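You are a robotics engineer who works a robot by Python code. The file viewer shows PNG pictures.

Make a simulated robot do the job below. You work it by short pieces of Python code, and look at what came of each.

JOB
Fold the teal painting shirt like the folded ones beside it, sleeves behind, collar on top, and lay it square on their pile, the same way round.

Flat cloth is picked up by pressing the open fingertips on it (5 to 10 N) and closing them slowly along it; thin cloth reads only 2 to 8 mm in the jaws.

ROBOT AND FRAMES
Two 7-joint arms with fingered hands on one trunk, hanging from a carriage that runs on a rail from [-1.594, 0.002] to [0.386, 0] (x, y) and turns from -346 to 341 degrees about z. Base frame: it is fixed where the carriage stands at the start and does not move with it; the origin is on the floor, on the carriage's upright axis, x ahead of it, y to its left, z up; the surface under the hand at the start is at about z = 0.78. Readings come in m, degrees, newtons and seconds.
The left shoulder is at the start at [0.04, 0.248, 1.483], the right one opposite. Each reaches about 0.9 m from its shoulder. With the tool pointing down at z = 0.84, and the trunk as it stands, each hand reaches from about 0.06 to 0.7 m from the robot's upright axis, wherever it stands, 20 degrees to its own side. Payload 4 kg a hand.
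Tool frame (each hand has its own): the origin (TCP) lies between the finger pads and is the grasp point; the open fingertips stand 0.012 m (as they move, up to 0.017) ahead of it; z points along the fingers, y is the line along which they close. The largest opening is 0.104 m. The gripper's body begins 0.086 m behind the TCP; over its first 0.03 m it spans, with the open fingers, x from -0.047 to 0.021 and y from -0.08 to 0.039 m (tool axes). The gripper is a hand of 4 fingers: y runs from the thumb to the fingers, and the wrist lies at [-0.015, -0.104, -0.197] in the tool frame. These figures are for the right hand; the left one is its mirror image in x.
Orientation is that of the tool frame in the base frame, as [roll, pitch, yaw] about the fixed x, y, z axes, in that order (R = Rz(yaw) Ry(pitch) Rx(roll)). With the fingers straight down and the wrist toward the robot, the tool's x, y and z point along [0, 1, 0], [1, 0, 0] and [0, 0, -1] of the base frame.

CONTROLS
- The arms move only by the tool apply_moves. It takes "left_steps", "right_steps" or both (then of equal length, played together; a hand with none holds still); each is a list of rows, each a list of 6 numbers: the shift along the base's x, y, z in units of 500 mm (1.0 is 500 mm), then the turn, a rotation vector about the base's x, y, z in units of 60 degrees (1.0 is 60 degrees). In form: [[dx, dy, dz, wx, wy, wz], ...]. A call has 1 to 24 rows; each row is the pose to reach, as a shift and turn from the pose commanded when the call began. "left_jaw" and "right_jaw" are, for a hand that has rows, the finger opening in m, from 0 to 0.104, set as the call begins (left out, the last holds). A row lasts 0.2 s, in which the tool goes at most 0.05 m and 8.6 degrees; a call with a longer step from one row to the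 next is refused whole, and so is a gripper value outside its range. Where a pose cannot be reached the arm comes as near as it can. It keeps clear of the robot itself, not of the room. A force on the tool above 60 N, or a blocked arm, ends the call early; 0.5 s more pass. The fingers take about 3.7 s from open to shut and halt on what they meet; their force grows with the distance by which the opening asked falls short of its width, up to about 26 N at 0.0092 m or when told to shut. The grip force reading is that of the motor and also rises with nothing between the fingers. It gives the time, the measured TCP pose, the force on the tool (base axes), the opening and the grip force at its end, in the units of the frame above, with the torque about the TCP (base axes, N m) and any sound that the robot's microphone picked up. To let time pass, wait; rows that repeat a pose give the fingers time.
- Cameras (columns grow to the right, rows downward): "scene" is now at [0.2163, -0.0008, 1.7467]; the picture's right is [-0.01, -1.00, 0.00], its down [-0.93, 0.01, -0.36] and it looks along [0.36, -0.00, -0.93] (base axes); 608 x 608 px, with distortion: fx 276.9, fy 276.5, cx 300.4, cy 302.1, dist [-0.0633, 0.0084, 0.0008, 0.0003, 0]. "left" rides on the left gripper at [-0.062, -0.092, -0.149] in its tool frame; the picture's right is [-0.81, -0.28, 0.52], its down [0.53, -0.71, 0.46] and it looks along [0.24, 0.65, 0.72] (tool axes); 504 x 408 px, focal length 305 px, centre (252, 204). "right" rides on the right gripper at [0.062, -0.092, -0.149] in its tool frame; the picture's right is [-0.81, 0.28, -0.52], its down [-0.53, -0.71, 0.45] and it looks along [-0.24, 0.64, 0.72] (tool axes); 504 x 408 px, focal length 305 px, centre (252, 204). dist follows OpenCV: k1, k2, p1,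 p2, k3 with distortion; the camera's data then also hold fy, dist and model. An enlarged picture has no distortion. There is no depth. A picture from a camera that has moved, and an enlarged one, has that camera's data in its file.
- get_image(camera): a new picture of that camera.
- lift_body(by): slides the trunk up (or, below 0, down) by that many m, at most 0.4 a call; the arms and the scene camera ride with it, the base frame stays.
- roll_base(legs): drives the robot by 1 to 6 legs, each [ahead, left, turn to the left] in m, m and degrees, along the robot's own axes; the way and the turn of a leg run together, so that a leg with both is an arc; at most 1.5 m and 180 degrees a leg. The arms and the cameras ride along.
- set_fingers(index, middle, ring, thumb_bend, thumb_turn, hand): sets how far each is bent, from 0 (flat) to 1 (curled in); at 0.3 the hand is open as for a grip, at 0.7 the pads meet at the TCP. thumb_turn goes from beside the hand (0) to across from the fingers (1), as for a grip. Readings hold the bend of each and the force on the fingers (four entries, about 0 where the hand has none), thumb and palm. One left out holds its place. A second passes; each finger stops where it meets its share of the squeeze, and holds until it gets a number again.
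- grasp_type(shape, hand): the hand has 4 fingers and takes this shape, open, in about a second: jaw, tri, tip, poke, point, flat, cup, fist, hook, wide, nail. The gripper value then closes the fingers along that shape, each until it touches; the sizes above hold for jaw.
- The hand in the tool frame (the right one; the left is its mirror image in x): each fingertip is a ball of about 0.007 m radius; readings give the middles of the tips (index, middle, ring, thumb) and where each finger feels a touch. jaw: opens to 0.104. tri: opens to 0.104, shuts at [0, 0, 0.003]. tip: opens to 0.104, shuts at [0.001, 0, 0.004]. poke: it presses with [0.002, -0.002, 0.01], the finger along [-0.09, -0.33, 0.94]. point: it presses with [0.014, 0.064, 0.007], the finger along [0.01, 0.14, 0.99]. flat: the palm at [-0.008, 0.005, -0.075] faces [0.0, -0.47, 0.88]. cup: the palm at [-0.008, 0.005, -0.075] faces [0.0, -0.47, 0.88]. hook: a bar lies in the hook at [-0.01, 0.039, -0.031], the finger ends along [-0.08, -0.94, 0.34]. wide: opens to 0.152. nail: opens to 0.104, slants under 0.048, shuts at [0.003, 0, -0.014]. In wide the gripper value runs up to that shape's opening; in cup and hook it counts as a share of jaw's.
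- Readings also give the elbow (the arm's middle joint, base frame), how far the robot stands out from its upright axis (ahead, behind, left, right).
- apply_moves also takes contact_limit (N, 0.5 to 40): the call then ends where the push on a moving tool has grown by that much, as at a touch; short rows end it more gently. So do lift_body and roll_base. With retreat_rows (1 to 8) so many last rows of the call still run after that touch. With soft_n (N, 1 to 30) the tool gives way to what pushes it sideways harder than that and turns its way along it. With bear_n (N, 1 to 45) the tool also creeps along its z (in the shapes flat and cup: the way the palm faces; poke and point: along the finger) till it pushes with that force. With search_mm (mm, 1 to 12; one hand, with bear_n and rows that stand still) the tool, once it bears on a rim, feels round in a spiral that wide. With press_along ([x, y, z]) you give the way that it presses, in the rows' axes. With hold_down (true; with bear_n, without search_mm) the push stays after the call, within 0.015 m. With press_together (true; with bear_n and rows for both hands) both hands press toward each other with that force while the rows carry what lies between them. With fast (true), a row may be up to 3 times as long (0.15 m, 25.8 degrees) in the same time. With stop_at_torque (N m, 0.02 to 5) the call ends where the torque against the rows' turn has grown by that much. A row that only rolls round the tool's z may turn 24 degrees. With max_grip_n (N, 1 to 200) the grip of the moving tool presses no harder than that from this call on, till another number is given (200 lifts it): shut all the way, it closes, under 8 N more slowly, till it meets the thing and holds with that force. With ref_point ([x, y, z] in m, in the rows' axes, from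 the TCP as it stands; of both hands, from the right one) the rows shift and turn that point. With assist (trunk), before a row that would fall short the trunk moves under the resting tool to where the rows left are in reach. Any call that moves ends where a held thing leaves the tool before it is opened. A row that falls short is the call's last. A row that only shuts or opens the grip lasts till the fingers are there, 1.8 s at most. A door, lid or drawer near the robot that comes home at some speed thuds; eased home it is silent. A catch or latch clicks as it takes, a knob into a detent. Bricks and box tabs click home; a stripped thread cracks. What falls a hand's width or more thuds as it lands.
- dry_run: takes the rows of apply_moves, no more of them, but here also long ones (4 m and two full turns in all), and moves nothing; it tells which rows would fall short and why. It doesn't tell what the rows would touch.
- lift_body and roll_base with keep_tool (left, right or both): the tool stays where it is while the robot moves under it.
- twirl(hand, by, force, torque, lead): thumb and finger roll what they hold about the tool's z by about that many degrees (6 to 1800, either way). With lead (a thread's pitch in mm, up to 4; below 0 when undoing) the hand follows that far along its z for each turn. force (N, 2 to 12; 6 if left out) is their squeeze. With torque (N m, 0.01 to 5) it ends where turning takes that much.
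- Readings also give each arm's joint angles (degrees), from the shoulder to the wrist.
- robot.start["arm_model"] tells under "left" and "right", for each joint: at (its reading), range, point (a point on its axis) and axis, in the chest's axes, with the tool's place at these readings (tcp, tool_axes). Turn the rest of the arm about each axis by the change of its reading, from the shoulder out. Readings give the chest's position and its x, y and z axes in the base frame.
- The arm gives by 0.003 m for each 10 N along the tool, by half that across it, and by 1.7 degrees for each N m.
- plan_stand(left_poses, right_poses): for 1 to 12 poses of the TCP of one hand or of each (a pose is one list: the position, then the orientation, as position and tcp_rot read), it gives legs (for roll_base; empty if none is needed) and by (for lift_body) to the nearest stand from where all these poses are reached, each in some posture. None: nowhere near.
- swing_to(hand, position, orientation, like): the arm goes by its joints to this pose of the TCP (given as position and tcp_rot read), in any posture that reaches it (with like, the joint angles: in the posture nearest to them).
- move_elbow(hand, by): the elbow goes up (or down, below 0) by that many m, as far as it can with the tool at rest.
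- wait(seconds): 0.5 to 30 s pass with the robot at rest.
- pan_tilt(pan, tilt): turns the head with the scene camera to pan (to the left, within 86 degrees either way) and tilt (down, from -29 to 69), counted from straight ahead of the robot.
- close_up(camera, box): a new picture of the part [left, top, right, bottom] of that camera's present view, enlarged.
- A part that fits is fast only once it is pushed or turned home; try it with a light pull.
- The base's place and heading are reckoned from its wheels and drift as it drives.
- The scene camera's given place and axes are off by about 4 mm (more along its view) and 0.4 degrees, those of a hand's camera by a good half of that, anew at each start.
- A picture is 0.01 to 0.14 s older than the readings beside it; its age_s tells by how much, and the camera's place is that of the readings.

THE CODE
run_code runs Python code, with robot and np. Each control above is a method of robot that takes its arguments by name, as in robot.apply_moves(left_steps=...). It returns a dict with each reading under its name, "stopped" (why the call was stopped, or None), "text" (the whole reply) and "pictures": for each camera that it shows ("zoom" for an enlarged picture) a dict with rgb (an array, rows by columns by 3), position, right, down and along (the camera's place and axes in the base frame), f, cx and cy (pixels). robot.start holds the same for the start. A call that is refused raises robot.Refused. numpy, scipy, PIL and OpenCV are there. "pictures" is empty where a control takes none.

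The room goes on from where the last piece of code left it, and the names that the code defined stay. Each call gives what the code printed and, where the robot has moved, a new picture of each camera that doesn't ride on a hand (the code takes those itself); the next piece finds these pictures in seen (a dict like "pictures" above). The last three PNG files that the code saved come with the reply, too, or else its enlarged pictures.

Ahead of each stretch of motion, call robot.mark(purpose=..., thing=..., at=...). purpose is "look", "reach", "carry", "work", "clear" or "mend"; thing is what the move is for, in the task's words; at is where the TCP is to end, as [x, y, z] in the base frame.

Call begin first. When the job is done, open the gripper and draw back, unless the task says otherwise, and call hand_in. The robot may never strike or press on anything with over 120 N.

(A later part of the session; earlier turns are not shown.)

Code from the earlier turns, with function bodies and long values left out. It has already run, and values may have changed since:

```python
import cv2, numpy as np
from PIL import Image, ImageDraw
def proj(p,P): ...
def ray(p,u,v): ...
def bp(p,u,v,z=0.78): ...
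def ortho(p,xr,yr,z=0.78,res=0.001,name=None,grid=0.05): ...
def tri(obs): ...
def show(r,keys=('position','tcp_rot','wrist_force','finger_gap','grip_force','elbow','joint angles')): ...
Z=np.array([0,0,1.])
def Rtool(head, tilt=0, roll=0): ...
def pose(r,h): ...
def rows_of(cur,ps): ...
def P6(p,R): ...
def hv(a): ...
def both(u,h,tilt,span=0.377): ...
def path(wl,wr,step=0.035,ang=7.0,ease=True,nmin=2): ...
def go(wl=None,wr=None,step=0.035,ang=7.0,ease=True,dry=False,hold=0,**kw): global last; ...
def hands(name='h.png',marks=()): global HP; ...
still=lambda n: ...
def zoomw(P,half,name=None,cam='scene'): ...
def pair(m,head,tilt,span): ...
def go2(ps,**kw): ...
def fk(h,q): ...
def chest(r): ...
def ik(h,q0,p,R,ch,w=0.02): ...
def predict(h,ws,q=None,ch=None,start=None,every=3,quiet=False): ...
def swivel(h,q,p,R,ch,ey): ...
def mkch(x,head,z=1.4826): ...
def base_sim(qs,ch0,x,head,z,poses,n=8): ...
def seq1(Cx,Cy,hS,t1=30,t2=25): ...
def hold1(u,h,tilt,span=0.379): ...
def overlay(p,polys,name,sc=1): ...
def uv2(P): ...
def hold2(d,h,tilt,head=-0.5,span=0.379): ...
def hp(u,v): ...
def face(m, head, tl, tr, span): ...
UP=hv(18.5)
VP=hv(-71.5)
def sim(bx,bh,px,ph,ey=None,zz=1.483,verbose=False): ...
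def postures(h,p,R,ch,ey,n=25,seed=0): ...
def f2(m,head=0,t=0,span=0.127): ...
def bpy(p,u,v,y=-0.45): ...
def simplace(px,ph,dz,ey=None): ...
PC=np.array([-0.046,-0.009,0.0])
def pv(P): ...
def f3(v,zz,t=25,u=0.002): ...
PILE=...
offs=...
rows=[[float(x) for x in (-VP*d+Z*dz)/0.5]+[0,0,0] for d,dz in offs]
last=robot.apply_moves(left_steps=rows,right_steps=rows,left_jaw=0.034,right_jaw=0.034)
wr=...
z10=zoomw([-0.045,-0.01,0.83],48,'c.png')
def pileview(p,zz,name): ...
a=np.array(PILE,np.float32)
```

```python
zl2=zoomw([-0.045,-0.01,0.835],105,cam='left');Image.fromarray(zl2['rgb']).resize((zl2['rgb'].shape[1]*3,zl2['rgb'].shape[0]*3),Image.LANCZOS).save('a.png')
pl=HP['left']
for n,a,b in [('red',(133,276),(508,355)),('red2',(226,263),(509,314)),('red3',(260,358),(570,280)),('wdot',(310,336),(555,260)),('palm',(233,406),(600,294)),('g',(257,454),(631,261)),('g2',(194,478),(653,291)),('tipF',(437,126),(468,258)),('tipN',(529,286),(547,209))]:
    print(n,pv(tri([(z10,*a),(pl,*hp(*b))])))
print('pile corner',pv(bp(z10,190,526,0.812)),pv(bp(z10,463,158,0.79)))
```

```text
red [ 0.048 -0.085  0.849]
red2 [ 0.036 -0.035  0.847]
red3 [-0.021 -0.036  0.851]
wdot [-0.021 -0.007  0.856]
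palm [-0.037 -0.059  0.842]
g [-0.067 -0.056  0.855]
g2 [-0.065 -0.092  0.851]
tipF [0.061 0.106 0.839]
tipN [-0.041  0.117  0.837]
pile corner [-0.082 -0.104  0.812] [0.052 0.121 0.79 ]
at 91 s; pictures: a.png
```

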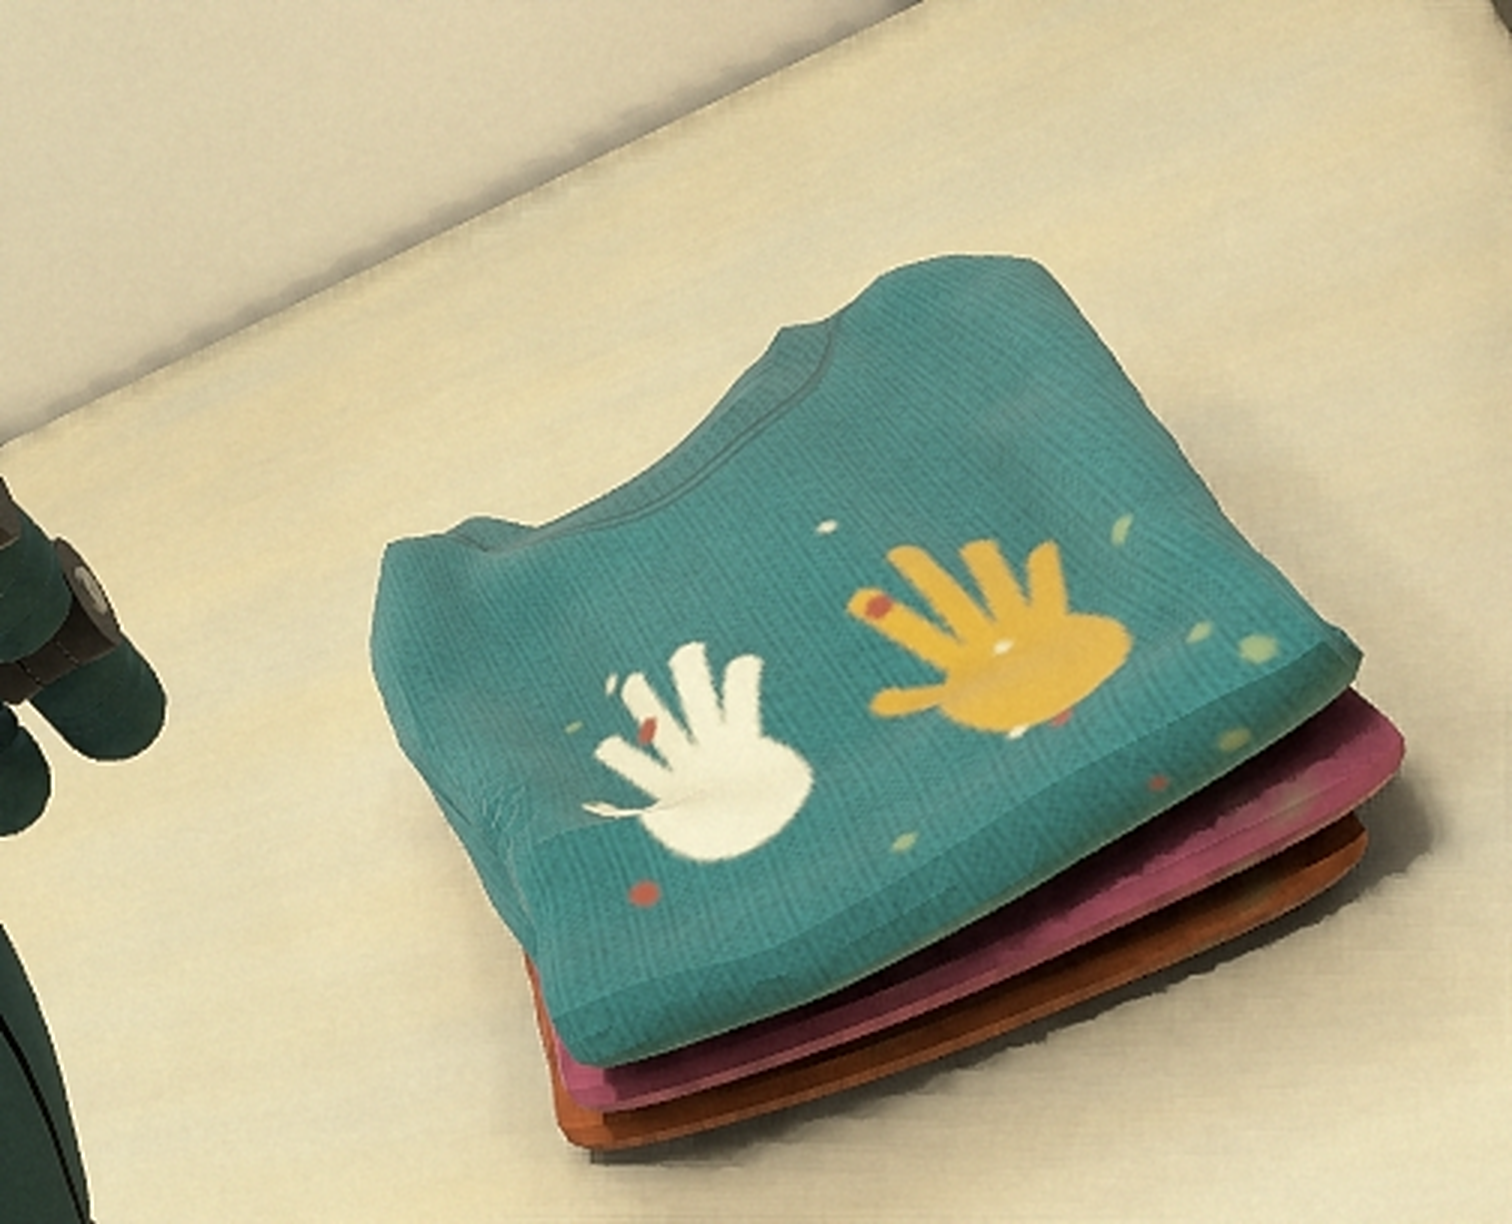

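Request:
hand_in()

```text
Handed in.
```

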